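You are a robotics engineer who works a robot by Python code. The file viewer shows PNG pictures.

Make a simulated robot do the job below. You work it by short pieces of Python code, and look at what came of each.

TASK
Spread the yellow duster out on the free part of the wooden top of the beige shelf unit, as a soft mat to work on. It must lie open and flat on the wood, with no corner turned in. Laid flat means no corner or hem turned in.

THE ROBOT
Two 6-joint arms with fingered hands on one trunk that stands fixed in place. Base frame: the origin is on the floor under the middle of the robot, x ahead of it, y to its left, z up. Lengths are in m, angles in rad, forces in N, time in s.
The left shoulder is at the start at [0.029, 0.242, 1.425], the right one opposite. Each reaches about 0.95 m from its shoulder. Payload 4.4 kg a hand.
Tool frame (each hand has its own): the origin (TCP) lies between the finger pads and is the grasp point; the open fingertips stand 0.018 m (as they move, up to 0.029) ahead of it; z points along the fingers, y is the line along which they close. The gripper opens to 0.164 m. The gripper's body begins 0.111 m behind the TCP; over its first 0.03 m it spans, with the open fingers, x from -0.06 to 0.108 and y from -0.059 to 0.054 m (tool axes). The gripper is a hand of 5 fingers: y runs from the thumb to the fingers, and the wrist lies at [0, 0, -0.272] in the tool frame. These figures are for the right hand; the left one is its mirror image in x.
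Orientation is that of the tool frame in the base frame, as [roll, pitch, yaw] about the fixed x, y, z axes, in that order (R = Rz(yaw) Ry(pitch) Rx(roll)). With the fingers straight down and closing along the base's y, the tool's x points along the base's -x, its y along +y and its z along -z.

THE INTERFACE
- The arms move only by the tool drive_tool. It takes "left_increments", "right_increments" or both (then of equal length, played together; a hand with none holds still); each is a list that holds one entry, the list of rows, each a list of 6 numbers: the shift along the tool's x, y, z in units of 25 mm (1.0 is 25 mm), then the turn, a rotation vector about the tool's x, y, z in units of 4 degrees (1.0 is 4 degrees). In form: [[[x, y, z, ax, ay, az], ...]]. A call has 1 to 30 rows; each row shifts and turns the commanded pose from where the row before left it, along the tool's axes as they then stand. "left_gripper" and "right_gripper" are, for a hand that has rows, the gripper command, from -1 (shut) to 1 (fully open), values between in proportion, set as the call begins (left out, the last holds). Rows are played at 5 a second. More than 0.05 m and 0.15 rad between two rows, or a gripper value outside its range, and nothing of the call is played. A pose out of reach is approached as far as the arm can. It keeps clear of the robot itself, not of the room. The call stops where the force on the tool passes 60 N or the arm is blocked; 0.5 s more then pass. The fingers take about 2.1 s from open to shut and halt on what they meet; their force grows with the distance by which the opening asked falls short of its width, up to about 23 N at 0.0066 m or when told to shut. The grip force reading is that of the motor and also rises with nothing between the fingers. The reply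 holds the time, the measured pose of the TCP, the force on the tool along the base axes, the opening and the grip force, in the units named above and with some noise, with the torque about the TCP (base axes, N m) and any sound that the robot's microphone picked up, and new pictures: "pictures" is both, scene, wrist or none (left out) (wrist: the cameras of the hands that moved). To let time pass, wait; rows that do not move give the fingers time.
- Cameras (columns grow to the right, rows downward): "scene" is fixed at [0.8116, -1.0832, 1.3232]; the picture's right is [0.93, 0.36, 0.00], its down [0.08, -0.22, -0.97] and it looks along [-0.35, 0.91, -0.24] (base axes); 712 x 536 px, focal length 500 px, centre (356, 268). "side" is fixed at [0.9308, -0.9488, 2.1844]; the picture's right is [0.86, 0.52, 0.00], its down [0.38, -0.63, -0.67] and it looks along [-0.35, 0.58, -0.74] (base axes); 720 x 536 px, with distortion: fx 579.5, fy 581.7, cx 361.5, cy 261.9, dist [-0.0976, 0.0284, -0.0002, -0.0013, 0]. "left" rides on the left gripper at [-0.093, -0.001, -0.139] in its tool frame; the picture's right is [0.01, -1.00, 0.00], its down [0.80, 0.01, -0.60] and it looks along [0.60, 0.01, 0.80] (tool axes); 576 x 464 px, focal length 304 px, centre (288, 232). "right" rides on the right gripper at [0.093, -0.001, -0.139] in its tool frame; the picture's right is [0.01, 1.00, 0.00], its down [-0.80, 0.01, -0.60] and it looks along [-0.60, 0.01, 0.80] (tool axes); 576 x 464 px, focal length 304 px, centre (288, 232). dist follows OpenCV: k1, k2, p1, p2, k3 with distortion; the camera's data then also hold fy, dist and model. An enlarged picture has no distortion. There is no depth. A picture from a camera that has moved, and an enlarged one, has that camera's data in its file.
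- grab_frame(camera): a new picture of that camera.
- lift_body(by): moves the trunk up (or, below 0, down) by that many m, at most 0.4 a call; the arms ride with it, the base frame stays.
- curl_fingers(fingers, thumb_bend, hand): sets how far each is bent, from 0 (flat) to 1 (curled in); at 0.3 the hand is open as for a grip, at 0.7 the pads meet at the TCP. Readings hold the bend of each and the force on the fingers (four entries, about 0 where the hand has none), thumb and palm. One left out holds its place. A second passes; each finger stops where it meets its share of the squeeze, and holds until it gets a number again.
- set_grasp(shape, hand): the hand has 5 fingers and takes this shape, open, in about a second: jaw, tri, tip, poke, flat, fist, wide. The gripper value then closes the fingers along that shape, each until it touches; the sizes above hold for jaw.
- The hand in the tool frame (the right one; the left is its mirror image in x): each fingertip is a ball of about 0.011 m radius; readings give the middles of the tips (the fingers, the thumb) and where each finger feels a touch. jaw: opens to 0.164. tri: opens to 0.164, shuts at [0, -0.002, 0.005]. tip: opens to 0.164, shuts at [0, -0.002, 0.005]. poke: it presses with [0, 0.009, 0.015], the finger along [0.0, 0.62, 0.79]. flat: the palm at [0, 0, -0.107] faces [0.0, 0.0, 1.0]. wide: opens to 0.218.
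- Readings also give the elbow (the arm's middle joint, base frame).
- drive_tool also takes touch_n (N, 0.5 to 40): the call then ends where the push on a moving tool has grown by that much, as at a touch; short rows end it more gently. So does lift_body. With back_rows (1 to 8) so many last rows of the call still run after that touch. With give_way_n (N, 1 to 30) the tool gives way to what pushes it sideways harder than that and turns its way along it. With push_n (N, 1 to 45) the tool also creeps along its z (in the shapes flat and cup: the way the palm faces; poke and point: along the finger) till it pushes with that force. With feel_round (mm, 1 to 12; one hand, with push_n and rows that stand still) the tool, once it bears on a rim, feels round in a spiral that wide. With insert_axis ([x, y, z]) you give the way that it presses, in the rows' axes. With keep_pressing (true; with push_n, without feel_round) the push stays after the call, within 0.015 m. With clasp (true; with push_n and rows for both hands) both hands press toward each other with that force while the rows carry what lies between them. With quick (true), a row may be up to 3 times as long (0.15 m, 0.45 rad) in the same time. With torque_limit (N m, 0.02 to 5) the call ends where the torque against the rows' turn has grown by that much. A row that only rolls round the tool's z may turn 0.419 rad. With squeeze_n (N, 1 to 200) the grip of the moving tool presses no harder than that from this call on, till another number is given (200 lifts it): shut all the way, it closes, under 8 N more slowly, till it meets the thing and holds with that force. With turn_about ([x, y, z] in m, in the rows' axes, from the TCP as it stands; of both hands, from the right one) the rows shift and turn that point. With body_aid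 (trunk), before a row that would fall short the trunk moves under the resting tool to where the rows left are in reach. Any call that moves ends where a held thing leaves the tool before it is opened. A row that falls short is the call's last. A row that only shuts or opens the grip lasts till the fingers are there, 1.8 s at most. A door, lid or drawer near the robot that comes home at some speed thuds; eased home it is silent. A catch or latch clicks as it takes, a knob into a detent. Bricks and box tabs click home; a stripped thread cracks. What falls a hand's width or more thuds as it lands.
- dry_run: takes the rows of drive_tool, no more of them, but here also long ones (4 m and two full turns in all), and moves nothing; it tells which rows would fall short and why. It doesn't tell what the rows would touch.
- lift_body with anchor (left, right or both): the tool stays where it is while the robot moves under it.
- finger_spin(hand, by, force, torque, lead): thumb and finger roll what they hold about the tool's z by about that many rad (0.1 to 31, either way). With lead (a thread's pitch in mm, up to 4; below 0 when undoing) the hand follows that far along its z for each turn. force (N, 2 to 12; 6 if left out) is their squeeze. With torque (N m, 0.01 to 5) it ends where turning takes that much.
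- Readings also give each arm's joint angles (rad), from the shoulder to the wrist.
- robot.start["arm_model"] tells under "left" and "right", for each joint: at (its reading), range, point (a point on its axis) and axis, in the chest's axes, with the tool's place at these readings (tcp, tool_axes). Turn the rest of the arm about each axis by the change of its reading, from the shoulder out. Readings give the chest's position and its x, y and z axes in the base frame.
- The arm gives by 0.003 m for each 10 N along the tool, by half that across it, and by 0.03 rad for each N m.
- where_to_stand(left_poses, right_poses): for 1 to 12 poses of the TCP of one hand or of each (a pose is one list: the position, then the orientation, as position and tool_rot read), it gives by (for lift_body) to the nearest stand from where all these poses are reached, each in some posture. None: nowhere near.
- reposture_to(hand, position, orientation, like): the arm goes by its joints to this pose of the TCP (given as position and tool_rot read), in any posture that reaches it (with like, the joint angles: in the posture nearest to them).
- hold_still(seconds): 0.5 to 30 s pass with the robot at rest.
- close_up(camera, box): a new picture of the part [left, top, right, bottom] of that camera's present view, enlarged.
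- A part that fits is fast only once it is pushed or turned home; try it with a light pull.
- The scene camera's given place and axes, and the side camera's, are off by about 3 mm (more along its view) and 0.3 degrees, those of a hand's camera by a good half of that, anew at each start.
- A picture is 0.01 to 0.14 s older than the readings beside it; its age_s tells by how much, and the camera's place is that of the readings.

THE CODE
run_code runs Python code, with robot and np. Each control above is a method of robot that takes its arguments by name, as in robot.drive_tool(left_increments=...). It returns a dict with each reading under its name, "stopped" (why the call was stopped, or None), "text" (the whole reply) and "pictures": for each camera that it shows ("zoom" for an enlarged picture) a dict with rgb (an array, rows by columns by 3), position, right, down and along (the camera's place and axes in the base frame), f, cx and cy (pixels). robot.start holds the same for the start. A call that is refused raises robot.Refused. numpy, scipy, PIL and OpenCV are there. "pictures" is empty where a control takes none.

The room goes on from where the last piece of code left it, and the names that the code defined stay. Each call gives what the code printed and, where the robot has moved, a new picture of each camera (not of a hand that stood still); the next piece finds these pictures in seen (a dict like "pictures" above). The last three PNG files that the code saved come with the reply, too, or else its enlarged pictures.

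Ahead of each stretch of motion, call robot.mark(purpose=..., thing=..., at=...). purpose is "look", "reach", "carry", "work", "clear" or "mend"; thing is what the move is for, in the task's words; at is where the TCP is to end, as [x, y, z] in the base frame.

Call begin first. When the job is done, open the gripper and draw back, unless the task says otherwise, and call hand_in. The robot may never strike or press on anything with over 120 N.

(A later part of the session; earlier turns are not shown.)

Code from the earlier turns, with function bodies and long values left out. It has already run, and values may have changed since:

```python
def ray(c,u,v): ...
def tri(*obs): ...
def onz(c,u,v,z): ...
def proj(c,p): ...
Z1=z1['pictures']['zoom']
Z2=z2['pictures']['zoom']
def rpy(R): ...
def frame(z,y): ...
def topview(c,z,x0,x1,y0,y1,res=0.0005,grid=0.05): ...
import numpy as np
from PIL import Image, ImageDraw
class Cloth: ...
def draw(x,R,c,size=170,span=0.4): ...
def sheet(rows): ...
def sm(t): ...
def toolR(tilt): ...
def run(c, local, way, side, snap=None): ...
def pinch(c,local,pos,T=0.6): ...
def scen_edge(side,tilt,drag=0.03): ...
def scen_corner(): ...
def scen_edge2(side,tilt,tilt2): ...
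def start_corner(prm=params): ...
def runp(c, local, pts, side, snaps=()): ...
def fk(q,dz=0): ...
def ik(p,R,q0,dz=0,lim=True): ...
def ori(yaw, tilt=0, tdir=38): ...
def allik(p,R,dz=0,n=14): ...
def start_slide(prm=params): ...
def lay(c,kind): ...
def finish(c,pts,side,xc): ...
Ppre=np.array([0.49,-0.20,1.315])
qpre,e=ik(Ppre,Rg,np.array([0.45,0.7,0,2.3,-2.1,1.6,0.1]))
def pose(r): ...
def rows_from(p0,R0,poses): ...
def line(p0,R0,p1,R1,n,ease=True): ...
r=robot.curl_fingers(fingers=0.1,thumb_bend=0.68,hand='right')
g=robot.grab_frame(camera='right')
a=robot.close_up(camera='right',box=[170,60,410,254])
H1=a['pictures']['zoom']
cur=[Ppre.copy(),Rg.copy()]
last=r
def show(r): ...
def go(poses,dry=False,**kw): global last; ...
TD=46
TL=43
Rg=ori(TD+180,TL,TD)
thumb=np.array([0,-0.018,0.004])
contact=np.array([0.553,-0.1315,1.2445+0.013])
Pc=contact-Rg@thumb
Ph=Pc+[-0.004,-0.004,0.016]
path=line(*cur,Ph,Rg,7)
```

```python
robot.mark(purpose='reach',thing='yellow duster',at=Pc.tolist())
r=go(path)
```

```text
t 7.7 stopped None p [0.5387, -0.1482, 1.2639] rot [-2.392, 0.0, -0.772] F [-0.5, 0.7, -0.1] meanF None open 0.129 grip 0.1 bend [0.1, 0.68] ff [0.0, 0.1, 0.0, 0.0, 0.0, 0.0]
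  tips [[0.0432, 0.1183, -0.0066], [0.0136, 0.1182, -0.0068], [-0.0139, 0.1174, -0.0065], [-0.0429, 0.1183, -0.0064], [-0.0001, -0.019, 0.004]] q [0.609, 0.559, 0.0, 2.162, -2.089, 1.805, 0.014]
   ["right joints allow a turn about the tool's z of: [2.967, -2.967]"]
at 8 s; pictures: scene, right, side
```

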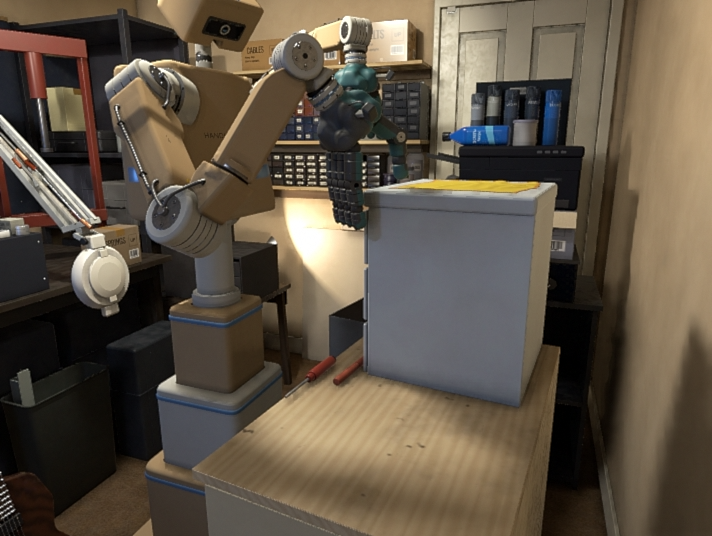

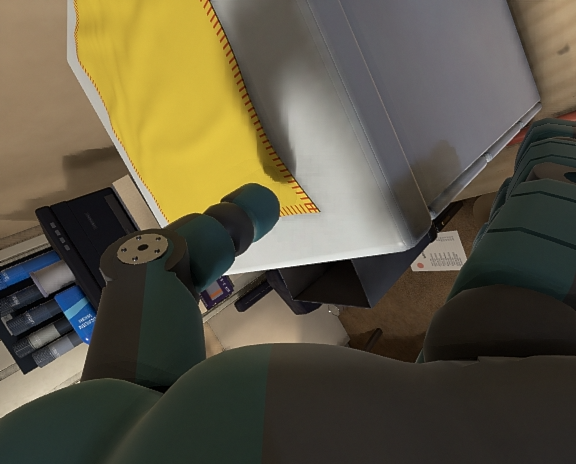

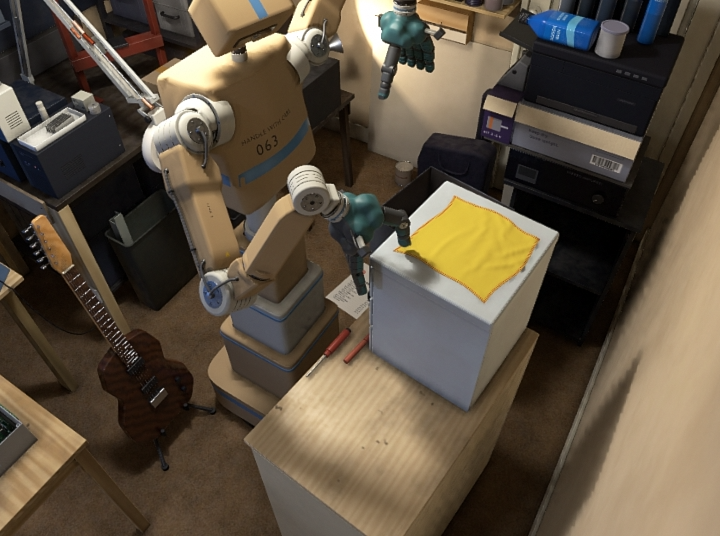

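```python
Pc=contact-Rg@np.array([0,-0.019,0.004])
path=line(*cur,Pc+[0,0,0.005],Rg,3,False)+[(Pc+[0,0,0.005-0.001*k],Rg) for k in range(1,13)]
r=go(path,touch_n=2.0)
p,R=pose(r);print('thumb',p+R@np.array(r['right_fingertips'][4]))
```

```text
t 9.9 stopped stopped in row 9 (right hand): the force on the tool changed by as much as was asked; the commanded pose now lies on the row's line, as far along as the tool got p [0.5412, -0.1442, 1.2484] rot [-2.391, 0.001, -0.771] F [0.3, -0.8, 2.3] meanF None open 0.1296 grip 0.2 bend [0.1, 0.68] ff [0.0, 0.0, 0.0, 0.1, 0.1, 0.1]
  tips [[0.0432, 0.1183, -0.0066], [0.0136, 0.1182, -0.0068], [-0.0139, 0.1174, -0.0065], [-0.0429, 0.1183, -0.0064], [-0.0001, -0.019, 0.004]] q [0.578, 0.515, 0.0, 2.157, -2.136, 1.799, -0.028]
   ["right joints allow a turn about the tool's z of: [2.967, -2.967]", "stopped in row 9 (right hand): the force on the tool changed by as much as was asked; the commanded pose now lies on the row's line, as far along as the tool got"]
thumb [ 0.5527 -0.1322  1.2584]
at 10 s; pictures: scene, right, side
```

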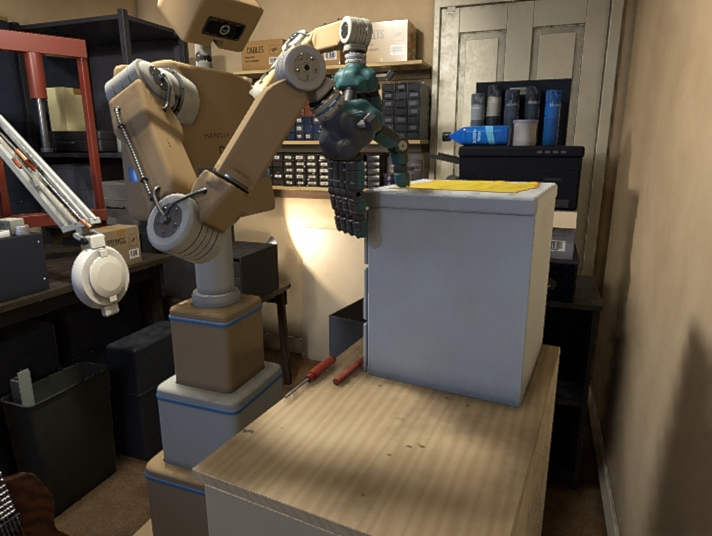

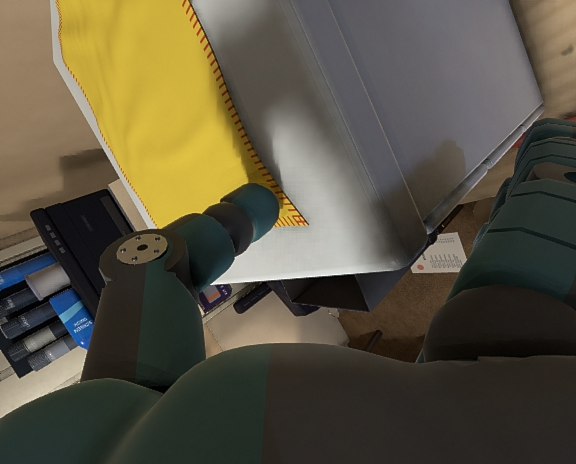

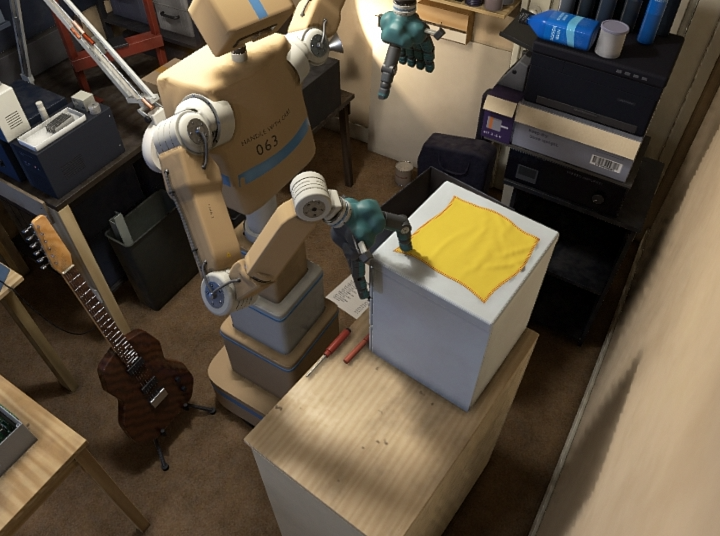

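```python
p,R=pose(r);th=p+R@np.array(r['right_fingertips'][4])
dvec=np.array([0.500,-0.1925,th[2]])-th
Pend=cur[0]+dvec+[0,0,-0.0004];Pst=cur[0].copy();Rst=cur[1].copy()
robot.mark(purpose='work',thing='yellow duster',at=Pend.tolist())
r=go(line(Pst,Rst,Pst+dvec*0.45+[0,0,-0.0004],Rst,5))
```

```text
t 11.4 stopped None p [0.5178, -0.1709, 1.2494] rot [-2.393, -0.001, -0.771] F [-0.2, -0.5, 0.9] meanF None open 0.1297 grip 0.0 bend [0.1, 0.68] ff [0.0, 0.1, 0.0, 0.1, 0.0, 0.1]
  tips [[0.0432, 0.1183, -0.0066], [0.0136, 0.1182, -0.0068], [-0.0139, 0.1174, -0.0065], [-0.0429, 0.1183, -0.0064], [-0.0001, -0.019, 0.004]] q [0.511, 0.684, 0.0, 2.218, -2.002, 1.7, 0.026]
   ["right joints allow a turn about the tool's z of: [2.967, -2.967]"]
at 11 s; pictures: scene, right, side
```

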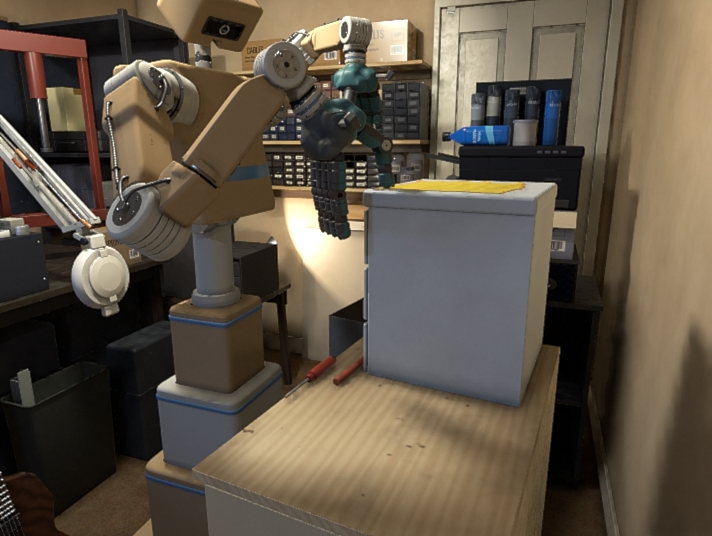

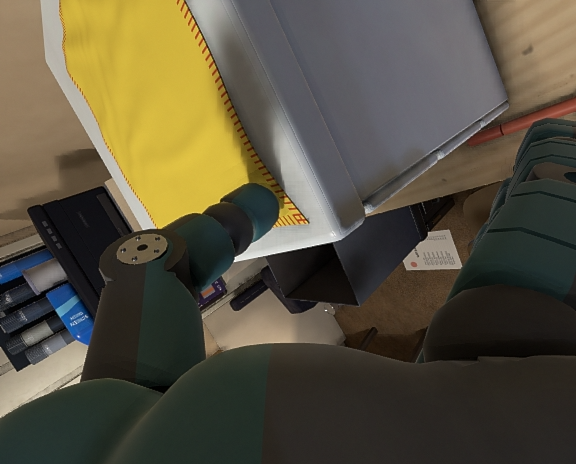

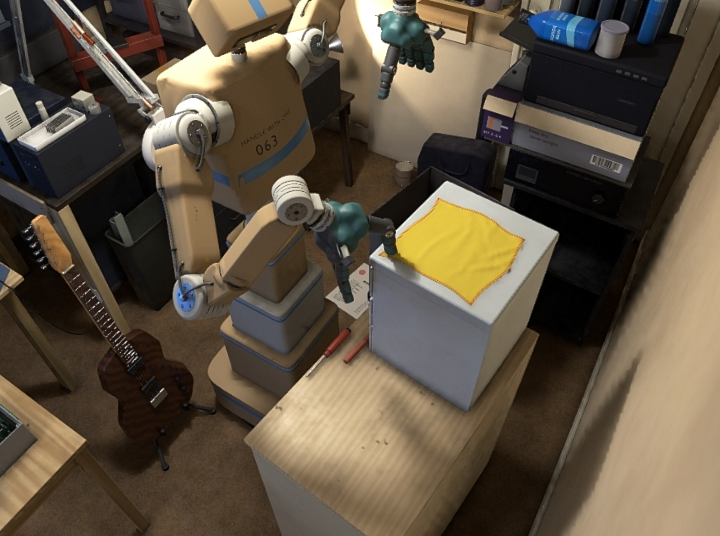

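```python
topview(seen['right'],1.2435,0.47,0.57,-0.22,-0.12,res=0.00016,grid=0.01).save('t.png')
a=robot.close_up(camera='right',box=[220,140,400,285]);Image.fromarray(a['pictures']['zoom']['rgb']).save('h1.png')
a=robot.close_up(camera='side',box=[350,165,570,325]);topview(a['pictures']['zoom'],1.2445,0.47,0.86,-0.25,0.15).save('top1.png')
```

```text
at 11 s; pictures: t.png, h1.png, top1.png
```

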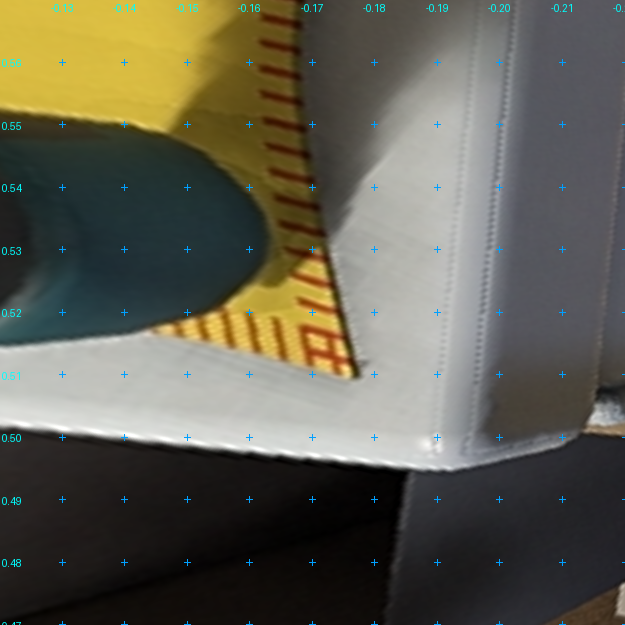

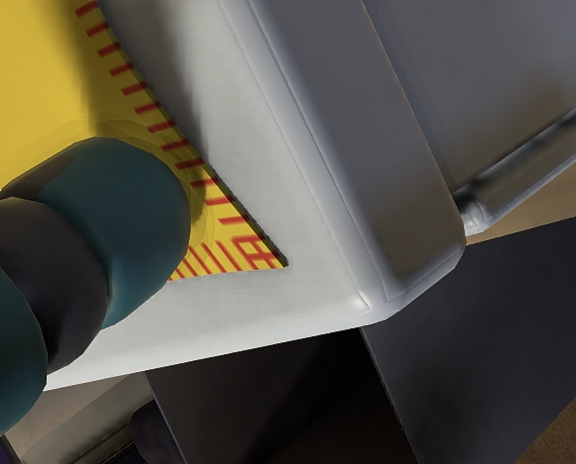

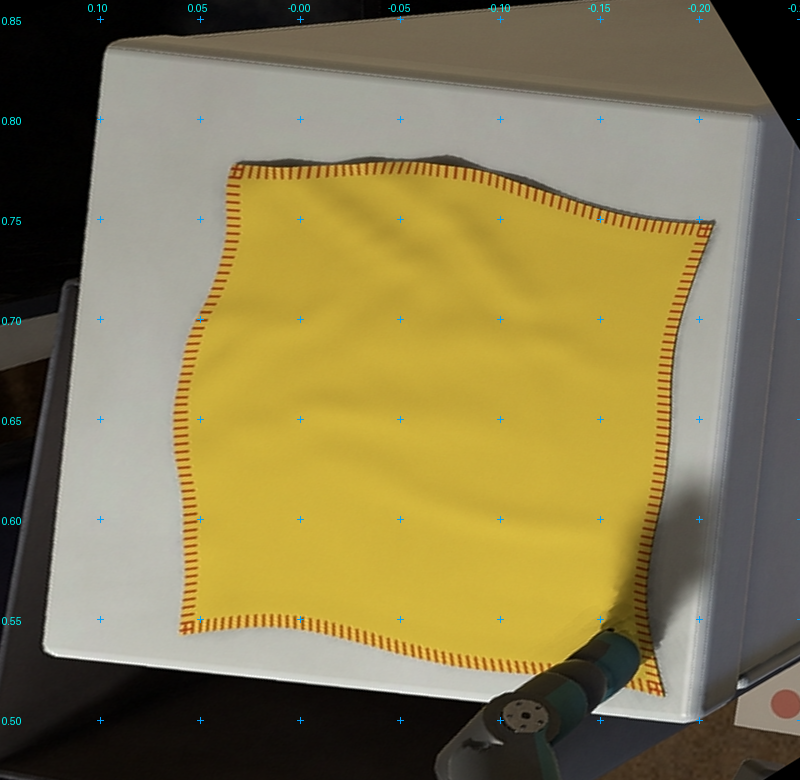

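```python
p,R=pose(r);th=p+R@np.array(r['right_fingertips'][4]);print(th,cur[0])
d2=np.array([0.5008,-0.1897,th[2]-0.0014])-th
P1=cur[0]+d2
robot.mark(purpose='work',thing='yellow duster',at=P1.tolist())
path=line(cur[0]+[0,0,-0.0005],cur[1],P1,cur[1],6)
r=go(path)
p,R=pose(r);print('thumb',p+R@np.array(r['right_fingertips'][4]))
a=robot.close_up(camera='right',box=[220,140,400,285]);Image.fromarray(a['pictures']['zoom']['rgb']).save('h1.png')
a=robot.close_up(camera='scene',box=[320,140,440,230]);Image.fromarray(a['pictures']['zoom']['rgb']).save('h2.png')
a=robot.close_up(camera='side',box=[330,170,550,330]);Image.fromarray(a['pictures']['zoom']['rgb']).save('h3.png')
```

```text
[ 0.5293 -0.1589  1.2594] [ 0.5175 -0.1713  1.248 ]
t 12.9 stopped None p [0.4898, -0.2019, 1.2491] rot [-2.391, 0.0, -0.772] F [-0.4, 1.1, 2.2] meanF None open 0.1304 grip 0.0 bend [0.1, 0.68] ff [0.0, 0.0, 0.0, 0.0, 0.0, 0.0]
  tips [[0.0432, 0.1183, -0.0066], [0.0136, 0.1182, -0.0068], [-0.0139, 0.1174, -0.0065], [-0.0429, 0.1183, -0.0064], [0.0, -0.02, 0.0049]] q [0.405, 0.929, 0.0, 2.281, -1.843, 1.504, 0.065]
   ["right joints allow a turn about the tool's z of: [2.967, -2.967]"]
thumb [ 0.5023 -0.189   1.2592]
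at 14 s; pictures: scene, right, side, h1.png, h2.png, h3.png
```

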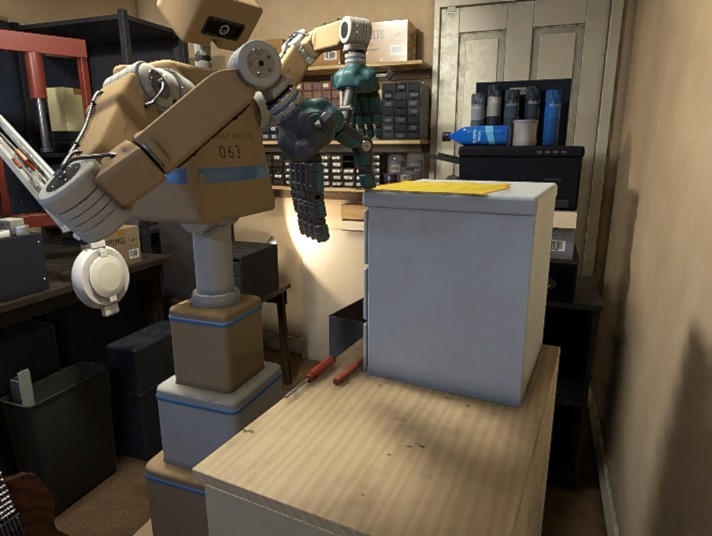

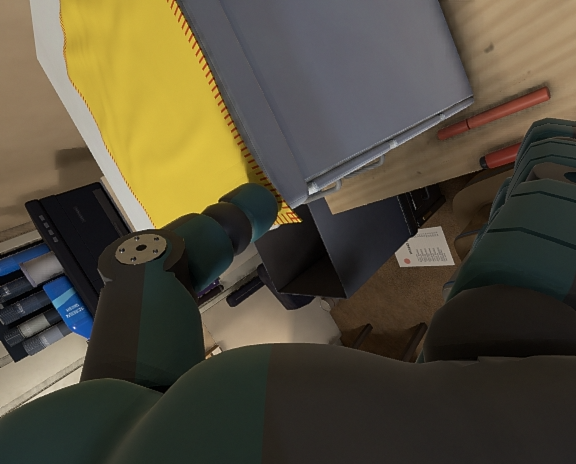

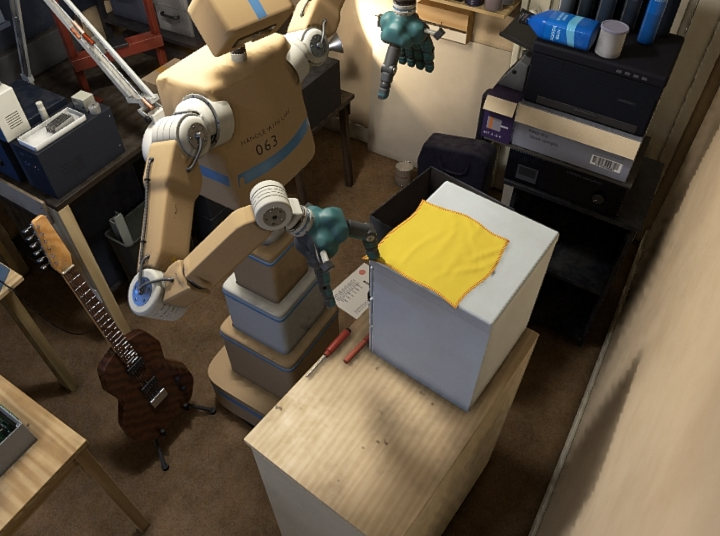

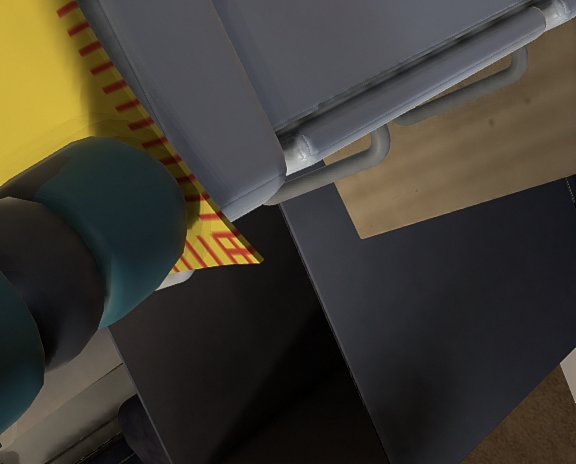

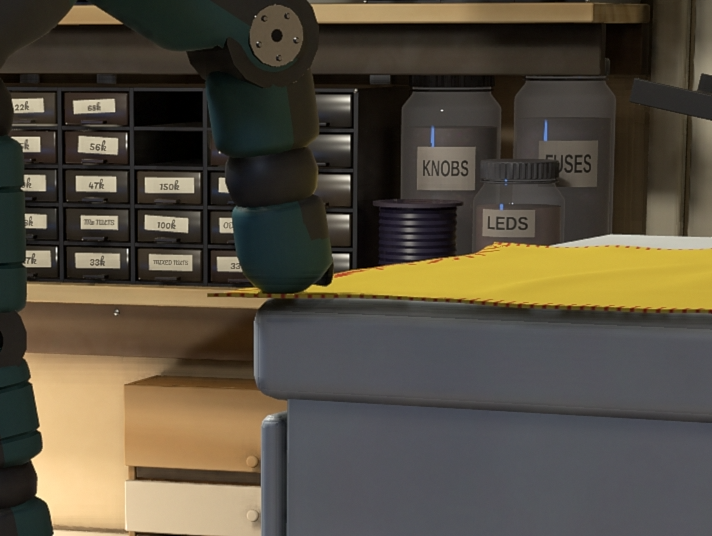

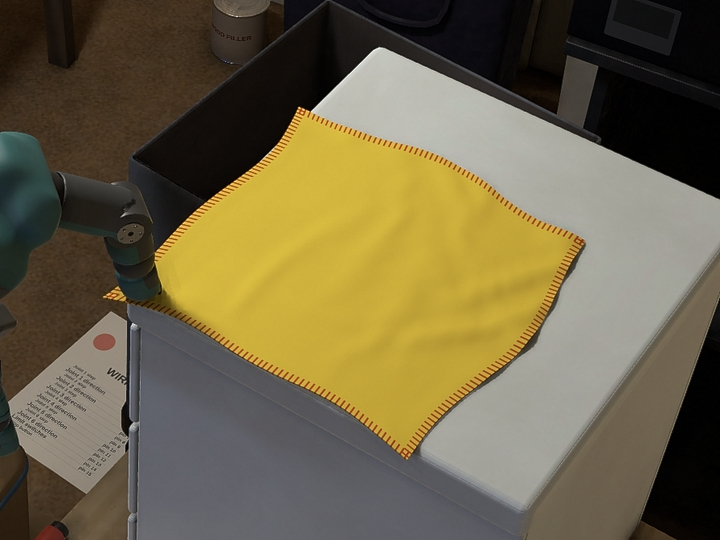

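```python
a1=robot.close_up(camera='right',box=[220,140,400,285])['pictures']['zoom']
a2=robot.close_up(camera='scene',box=[320,140,440,230])['pictures']['zoom']
a3=robot.close_up(camera='side',box=[330,170,550,330])['pictures']['zoom']
tip,e=tri((a1,263,263),(a2,208,295),(a3,103,298));print(tip,e,onz(a1,263,263,1.245))
p,R=pose(r);print('tip in tool',R.T@(onz(a1,263,263,1.245)-p))
topview(seen['right'],1.245,0.46,0.58,-0.225,-0.105,res=0.0002,grid=0.01).save('t.png')
```

```text
[ 0.4829 -0.2091  1.2455] [0.0026, 0.0052, 0.0042] [ 0.4837 -0.2047  1.245 ]
tip in tool [-0.0025  0.0074 -0.0013]
at 18 s; pictures: t.png
```

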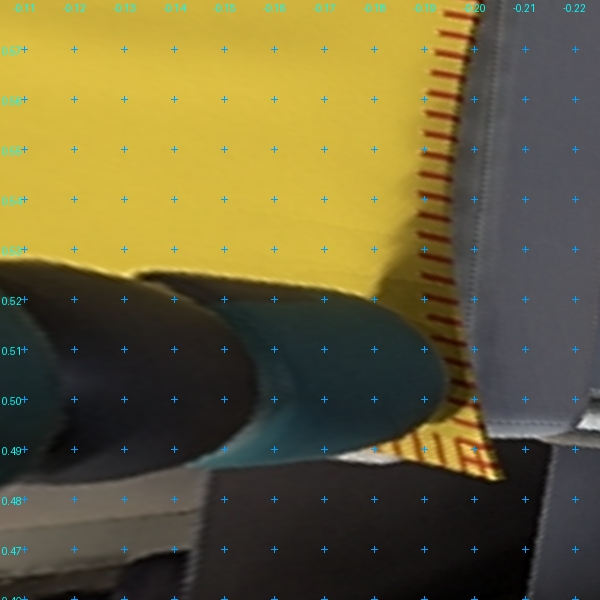

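```python
Pb=cur[0].copy();Rb=cur[1].copy();din=np.array([0.0098,0.0122,0])
Pf=Pb+[-0.0012,-0.0008,0]
robot.mark(purpose='work',thing='yellow duster',at=Pf.tolist())
path=[(Pb+[0,0,0.005],Rb),(Pb+din*0.5+[0,0,0.007],Rb),(Pb+din+[0,0,0.005],Rb),(Pb+din+[0,0,0.001],Rb),(Pb+din+[0,0,0.0003],Rb),(Pb+din*0.75+[0,0,0.0002],Rb),(Pb+din*0.35+[0,0,0.0001],Rb),(Pf,Rb)]
r=go(path)
p,R=pose(r);print('thumb',p+R@np.array(r['right_fingertips'][4]))
a=robot.close_up(camera='right',box=[220,140,400,285]);Image.fromarray(a['pictures']['zoom']['rgb']).save('h1.png')
a=robot.close_up(camera='scene',box=[320,140,440,230]);Image.fromarray(a['pictures']['zoom']['rgb']).save('h2.png')
a=robot.close_up(camera='side',box=[330,170,550,330]);Image.fromarray(a['pictures']['zoom']['rgb']).save('h3.png')
```

```text
t 20.1 stopped None p [0.4866, -0.2022, 1.2476] rot [-2.391, -0.001, -0.772] F [-0.1, 0.1, 2.5] meanF None open 0.1303 grip 0.0 bend [0.1, 0.68] ff [0.0, 0.0, 0.0, 0.1, 0.0, 0.0]
  tips [[0.0432, 0.1183, -0.0066], [0.0136, 0.1182, -0.0068], [-0.0139, 0.1174, -0.0065], [-0.0429, 0.1183, -0.0064], [0.0, -0.02, 0.0049]] q [0.4, 0.941, 0.0, 2.286, -1.834, 1.497, 0.068]
   ["right joints allow a turn about the tool's z of: [2.967, -2.967]"]
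thumb [ 0.4991 -0.1893  1.2577]
at 20 s; pictures: scene, side, h1.png, h2.png, h3.png
```

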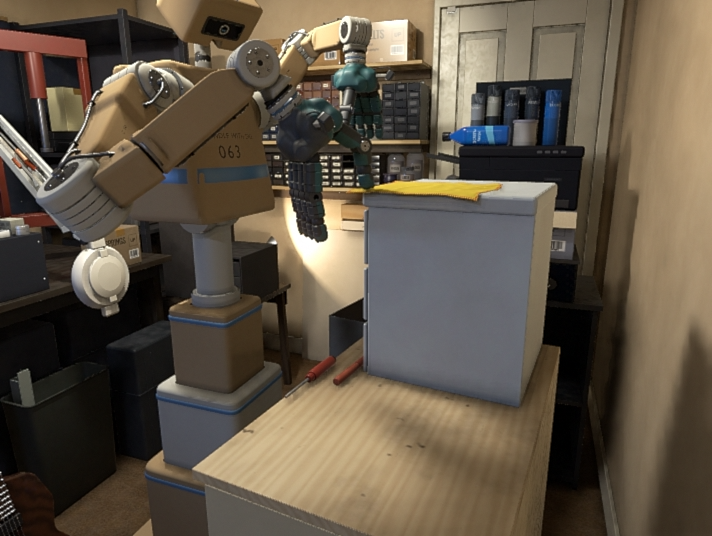

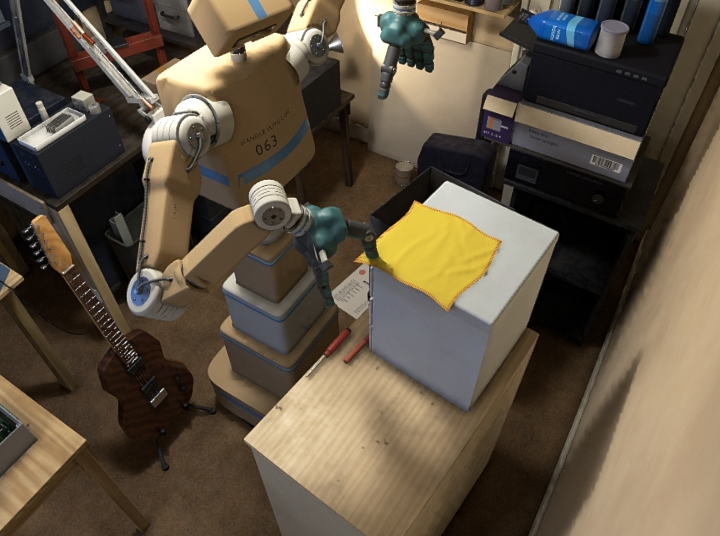

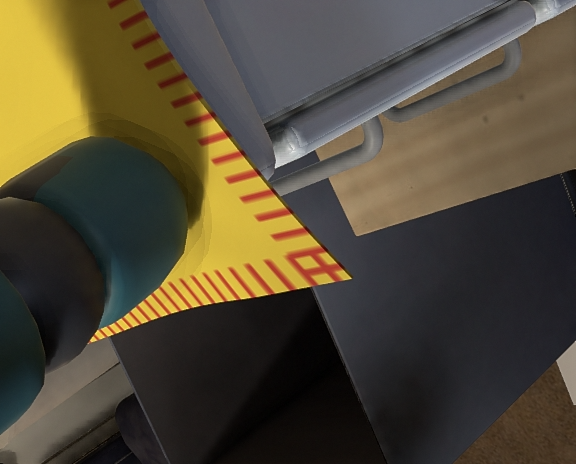

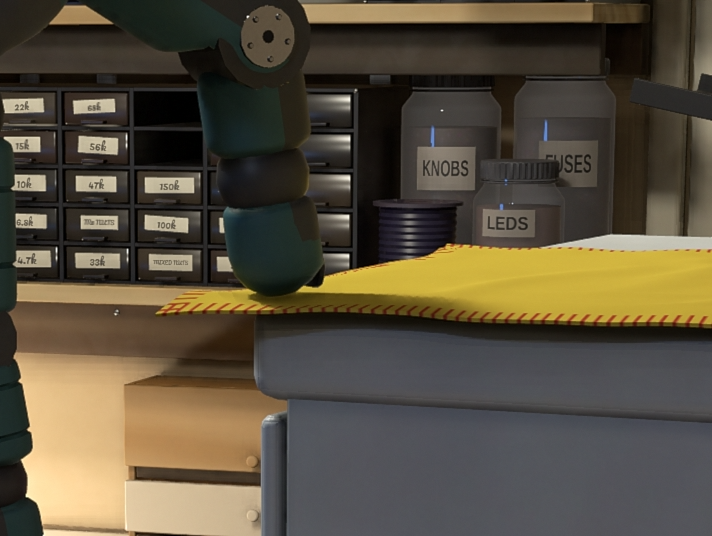

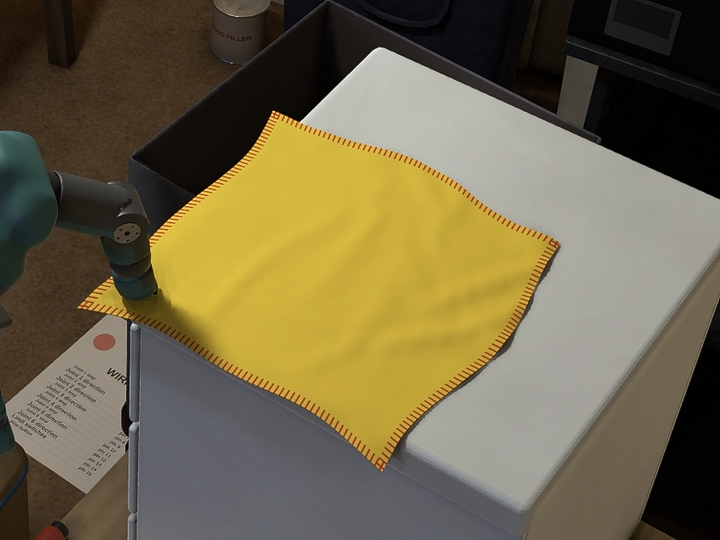

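```python
robot.mark(purpose='reach',thing='yellow duster',at=cur[0].tolist())
r=robot.curl_fingers(fingers=0.8,hand='right');show(r)
r=robot.hold_still(seconds=2.0);show(r)
a=robot.close_up(camera='right',box=[220,140,400,285]);Image.fromarray(a['pictures']['zoom']['rgb']).save('h1.png')
a=robot.close_up(camera='scene',box=[320,140,440,230]);Image.fromarray(a['pictures']['zoom']['rgb']).save('h2.png')
a=robot.close_up(camera='side',box=[310,200,430,290]);Image.fromarray(a['pictures']['zoom']['rgb']).save('h3.png')
```

```text
t 21.4 stopped None p [0.487, -0.2019, 1.2476] rot [-2.391, -0.001, -0.77] F [0.0, -0.1, 2.5] meanF [-0.31, 0.19, 1.99] open 0.0929 grip 0.0 bend [0.36, 0.68] ff [0.1, 0.1, 0.1, 0.1, 0.1, 0.0]
  tips [[0.0425, 0.0788, 0.0134], [0.0145, 0.0786, 0.0128], [-0.0135, 0.0791, 0.0128], [-0.0433, 0.0791, 0.0131], [0.0, -0.02, 0.0049]] q [0.4, 0.941, 0.0, 2.285, -1.834, 1.497, 0.066]
t 23.4 stopped None p [0.487, -0.2019, 1.2476] rot [-2.391, -0.001, -0.77] F [-0.3, 0.8, 2.4] meanF [-0.3, 0.21, 1.97] open 0.037 grip 0.1 bend [0.7, 0.68] ff [0.0, 0.1, 0.0, 0.0, 0.0, 0.0]
  tips [[0.0437, 0.0101, 0.0095], [0.0132, 0.0104, 0.0092], [-0.014, 0.0099, 0.0089], [-0.043, 0.0091, 0.0089], [0.0, -0.02, 0.0049]] q [0.4, 0.941, 0.0, 2.285, -1.834, 1.497, 0.066]
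at 24 s; pictures: scene, right, side, h1.png, h2.png, h3.png
```

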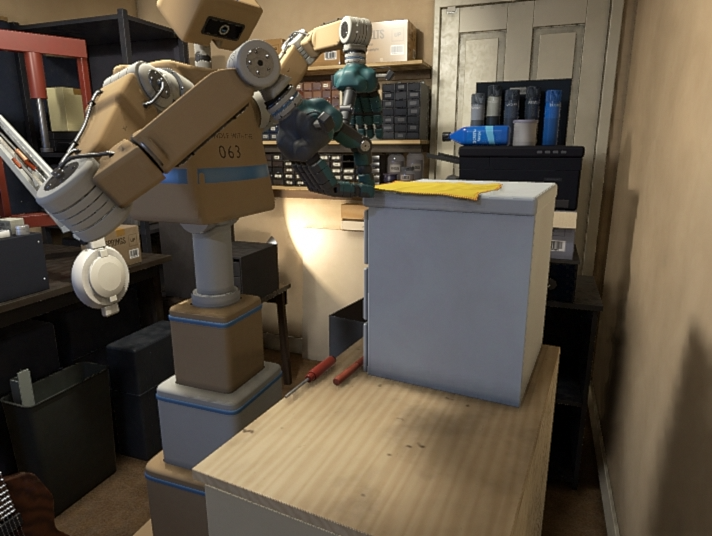

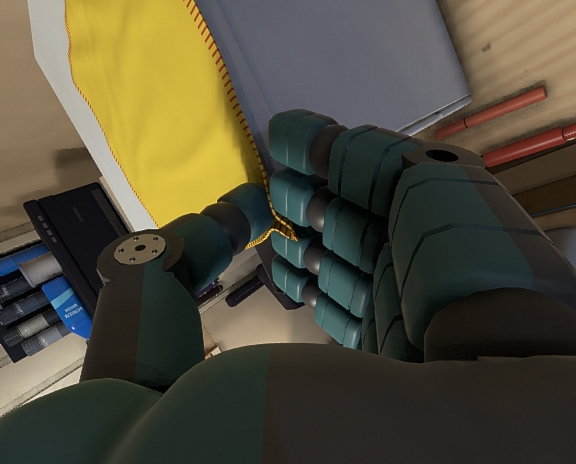

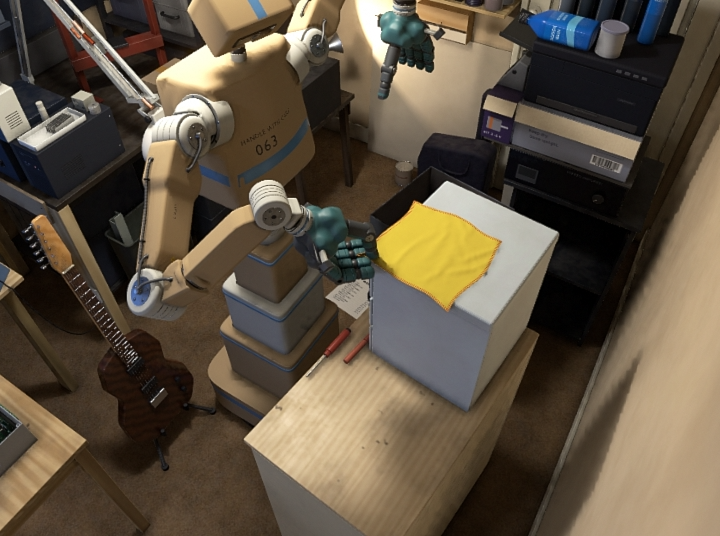

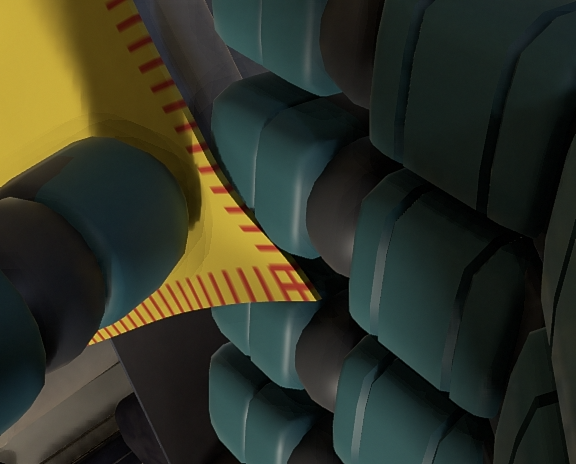

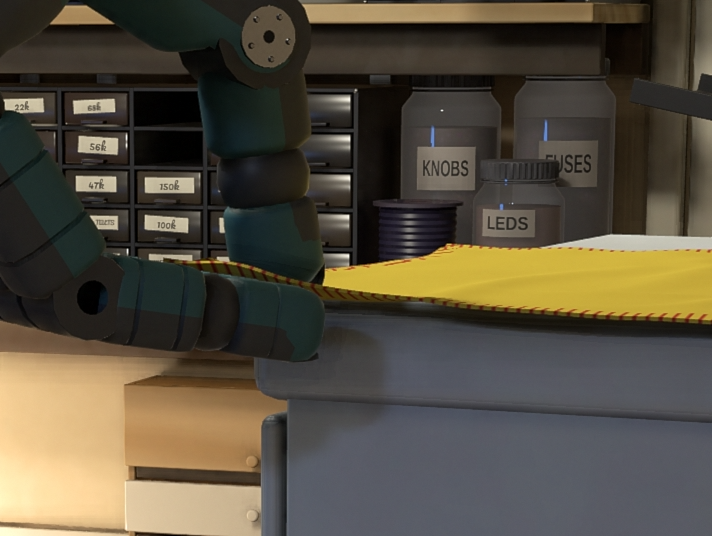

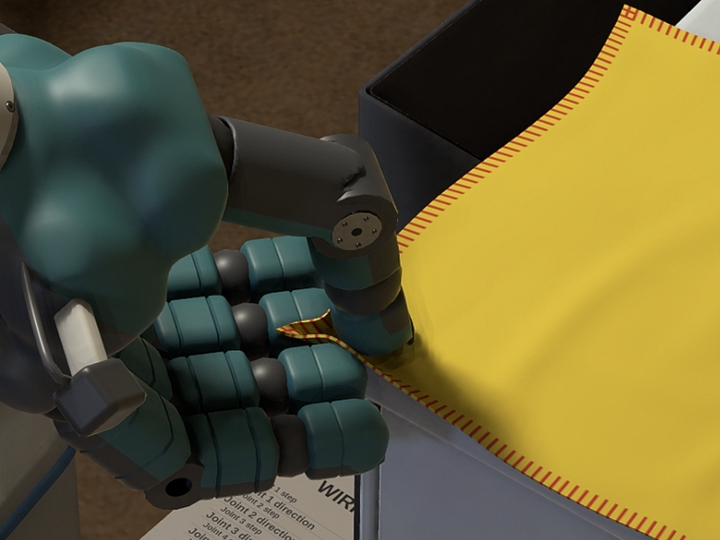

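```python
r=robot.hold_still(seconds=0.8);show(r)
def views(b1=None,b2=None,b3=None):
    global V
    V={}
    for cam,b,n in (('right',b1,'h1'),('scene',b2,'h2'),('side',b3,'h3')):
        if b:
            V[cam]=robot.close_up(camera=cam,box=b)['pictures']['zoom'];Image.fromarray(V[cam]['rgb']).save(n+'.png')
views([200,130,380,275],[320,140,440,230],[310,200,430,290])
```

```text
t 29.1 stopped None p [0.4876, -0.2045, 1.2481] rot [-2.393, 0.001, -0.772] F [-0.6, -0.4, -0.2] meanF [0.03, 0.05, -0.03] open 0.0328 grip 0.0 bend [0.79, 0.67] ff [0.0, 0.0, 0.0, 0.1, 0.0, 0.0]
  tips [[0.0436, -0.0081, -0.0095], [0.0144, -0.0077, -0.0093], [-0.0134, -0.0077, -0.0096], [-0.0424, -0.0082, -0.0094], [-0.0004, -0.024, 0.0062]] q [0.4, 0.939, 0.0, 2.285, -1.834, 1.499, 0.066]
at 30 s; pictures: scene, side, h1.png, h2.png, h3.png
```

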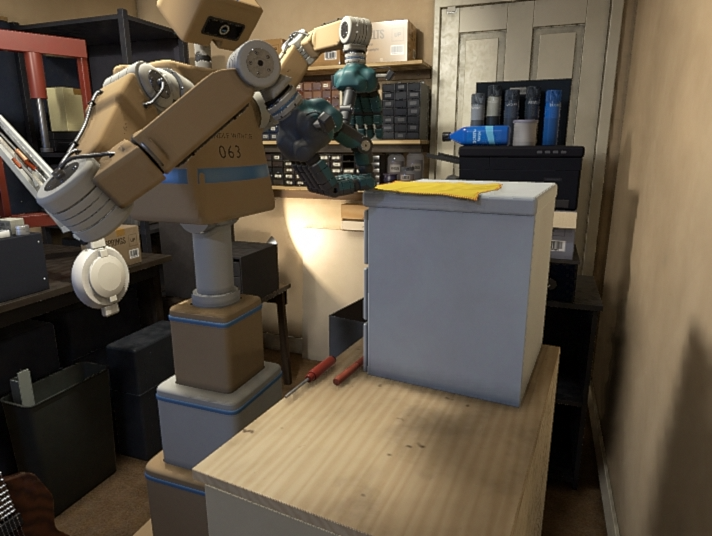

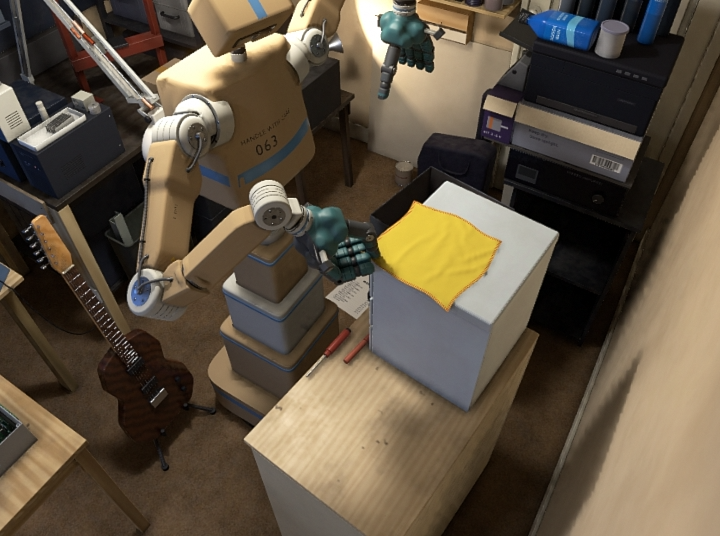

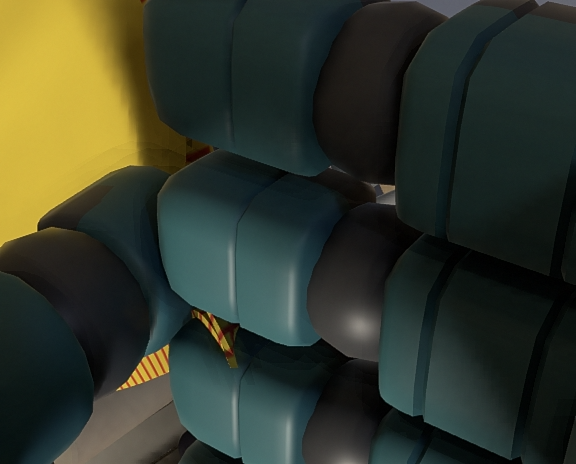

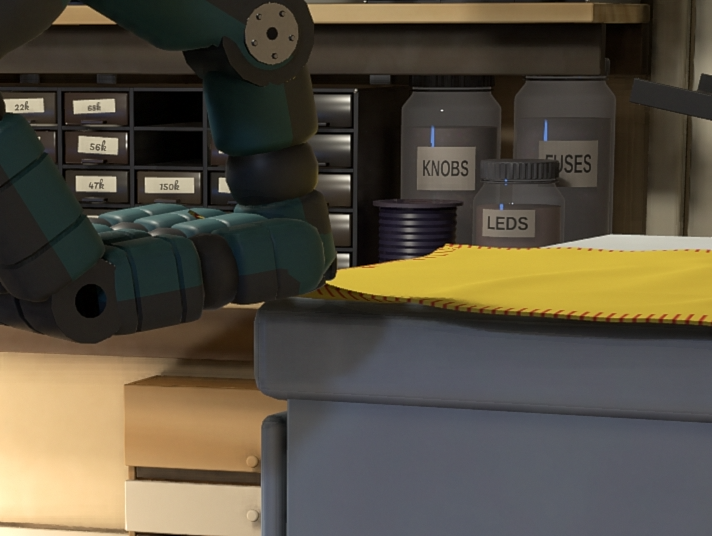

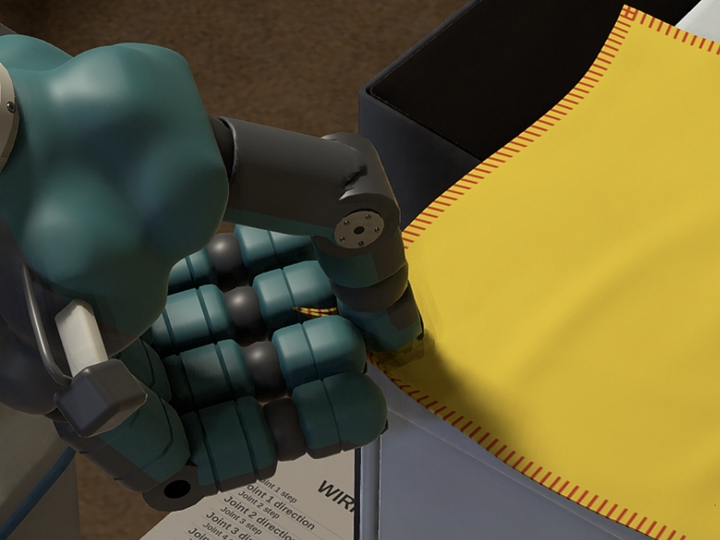

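```python
dG=np.array([np.cos(np.radians(42)),np.sin(np.radians(42)),0]);P0=cur[0].copy();Rb=cur[1].copy()
P1=P0+dG*0.035+[0,0,0.06]
robot.mark(purpose='carry',thing='yellow duster',at=P1.tolist())
path=[(P0+dG*s+[0,0,z],Rb) for s,z in [(0,0.004),(0.001,0.014),(0.006,0.028),(0.016,0.042),(0.027,0.053),(0.035,0.06)]]
r=go(path)
views([150,60,400,261],[320,110,560,230],[330,160,550,325])
```

```text
t 31.9 stopped None p [0.513, -0.1782, 1.3082] rot [-2.395, 0.0, -0.77] F [-1.0, 0.1, -0.5] meanF None open 0.0328 grip 0.1 bend [0.79, 0.67] ff [0.1, 0.1, 0.0, 0.0, 0.1, 0.1]
  tips [[0.0431, -0.0084, -0.0108], [0.0141, -0.0083, -0.0099], [-0.0135, -0.0078, -0.0103], [-0.0431, -0.0075, -0.0097], [-0.0004, -0.024, 0.0062]] q [0.641, 0.826, 0.0, 2.208, -1.838, 1.7, 0.14]
   ["right joints allow a turn about the tool's z of: [2.793, -3.142]"]
at 33 s; pictures: scene, right, side, h1.png, h2.png, h3.png
```

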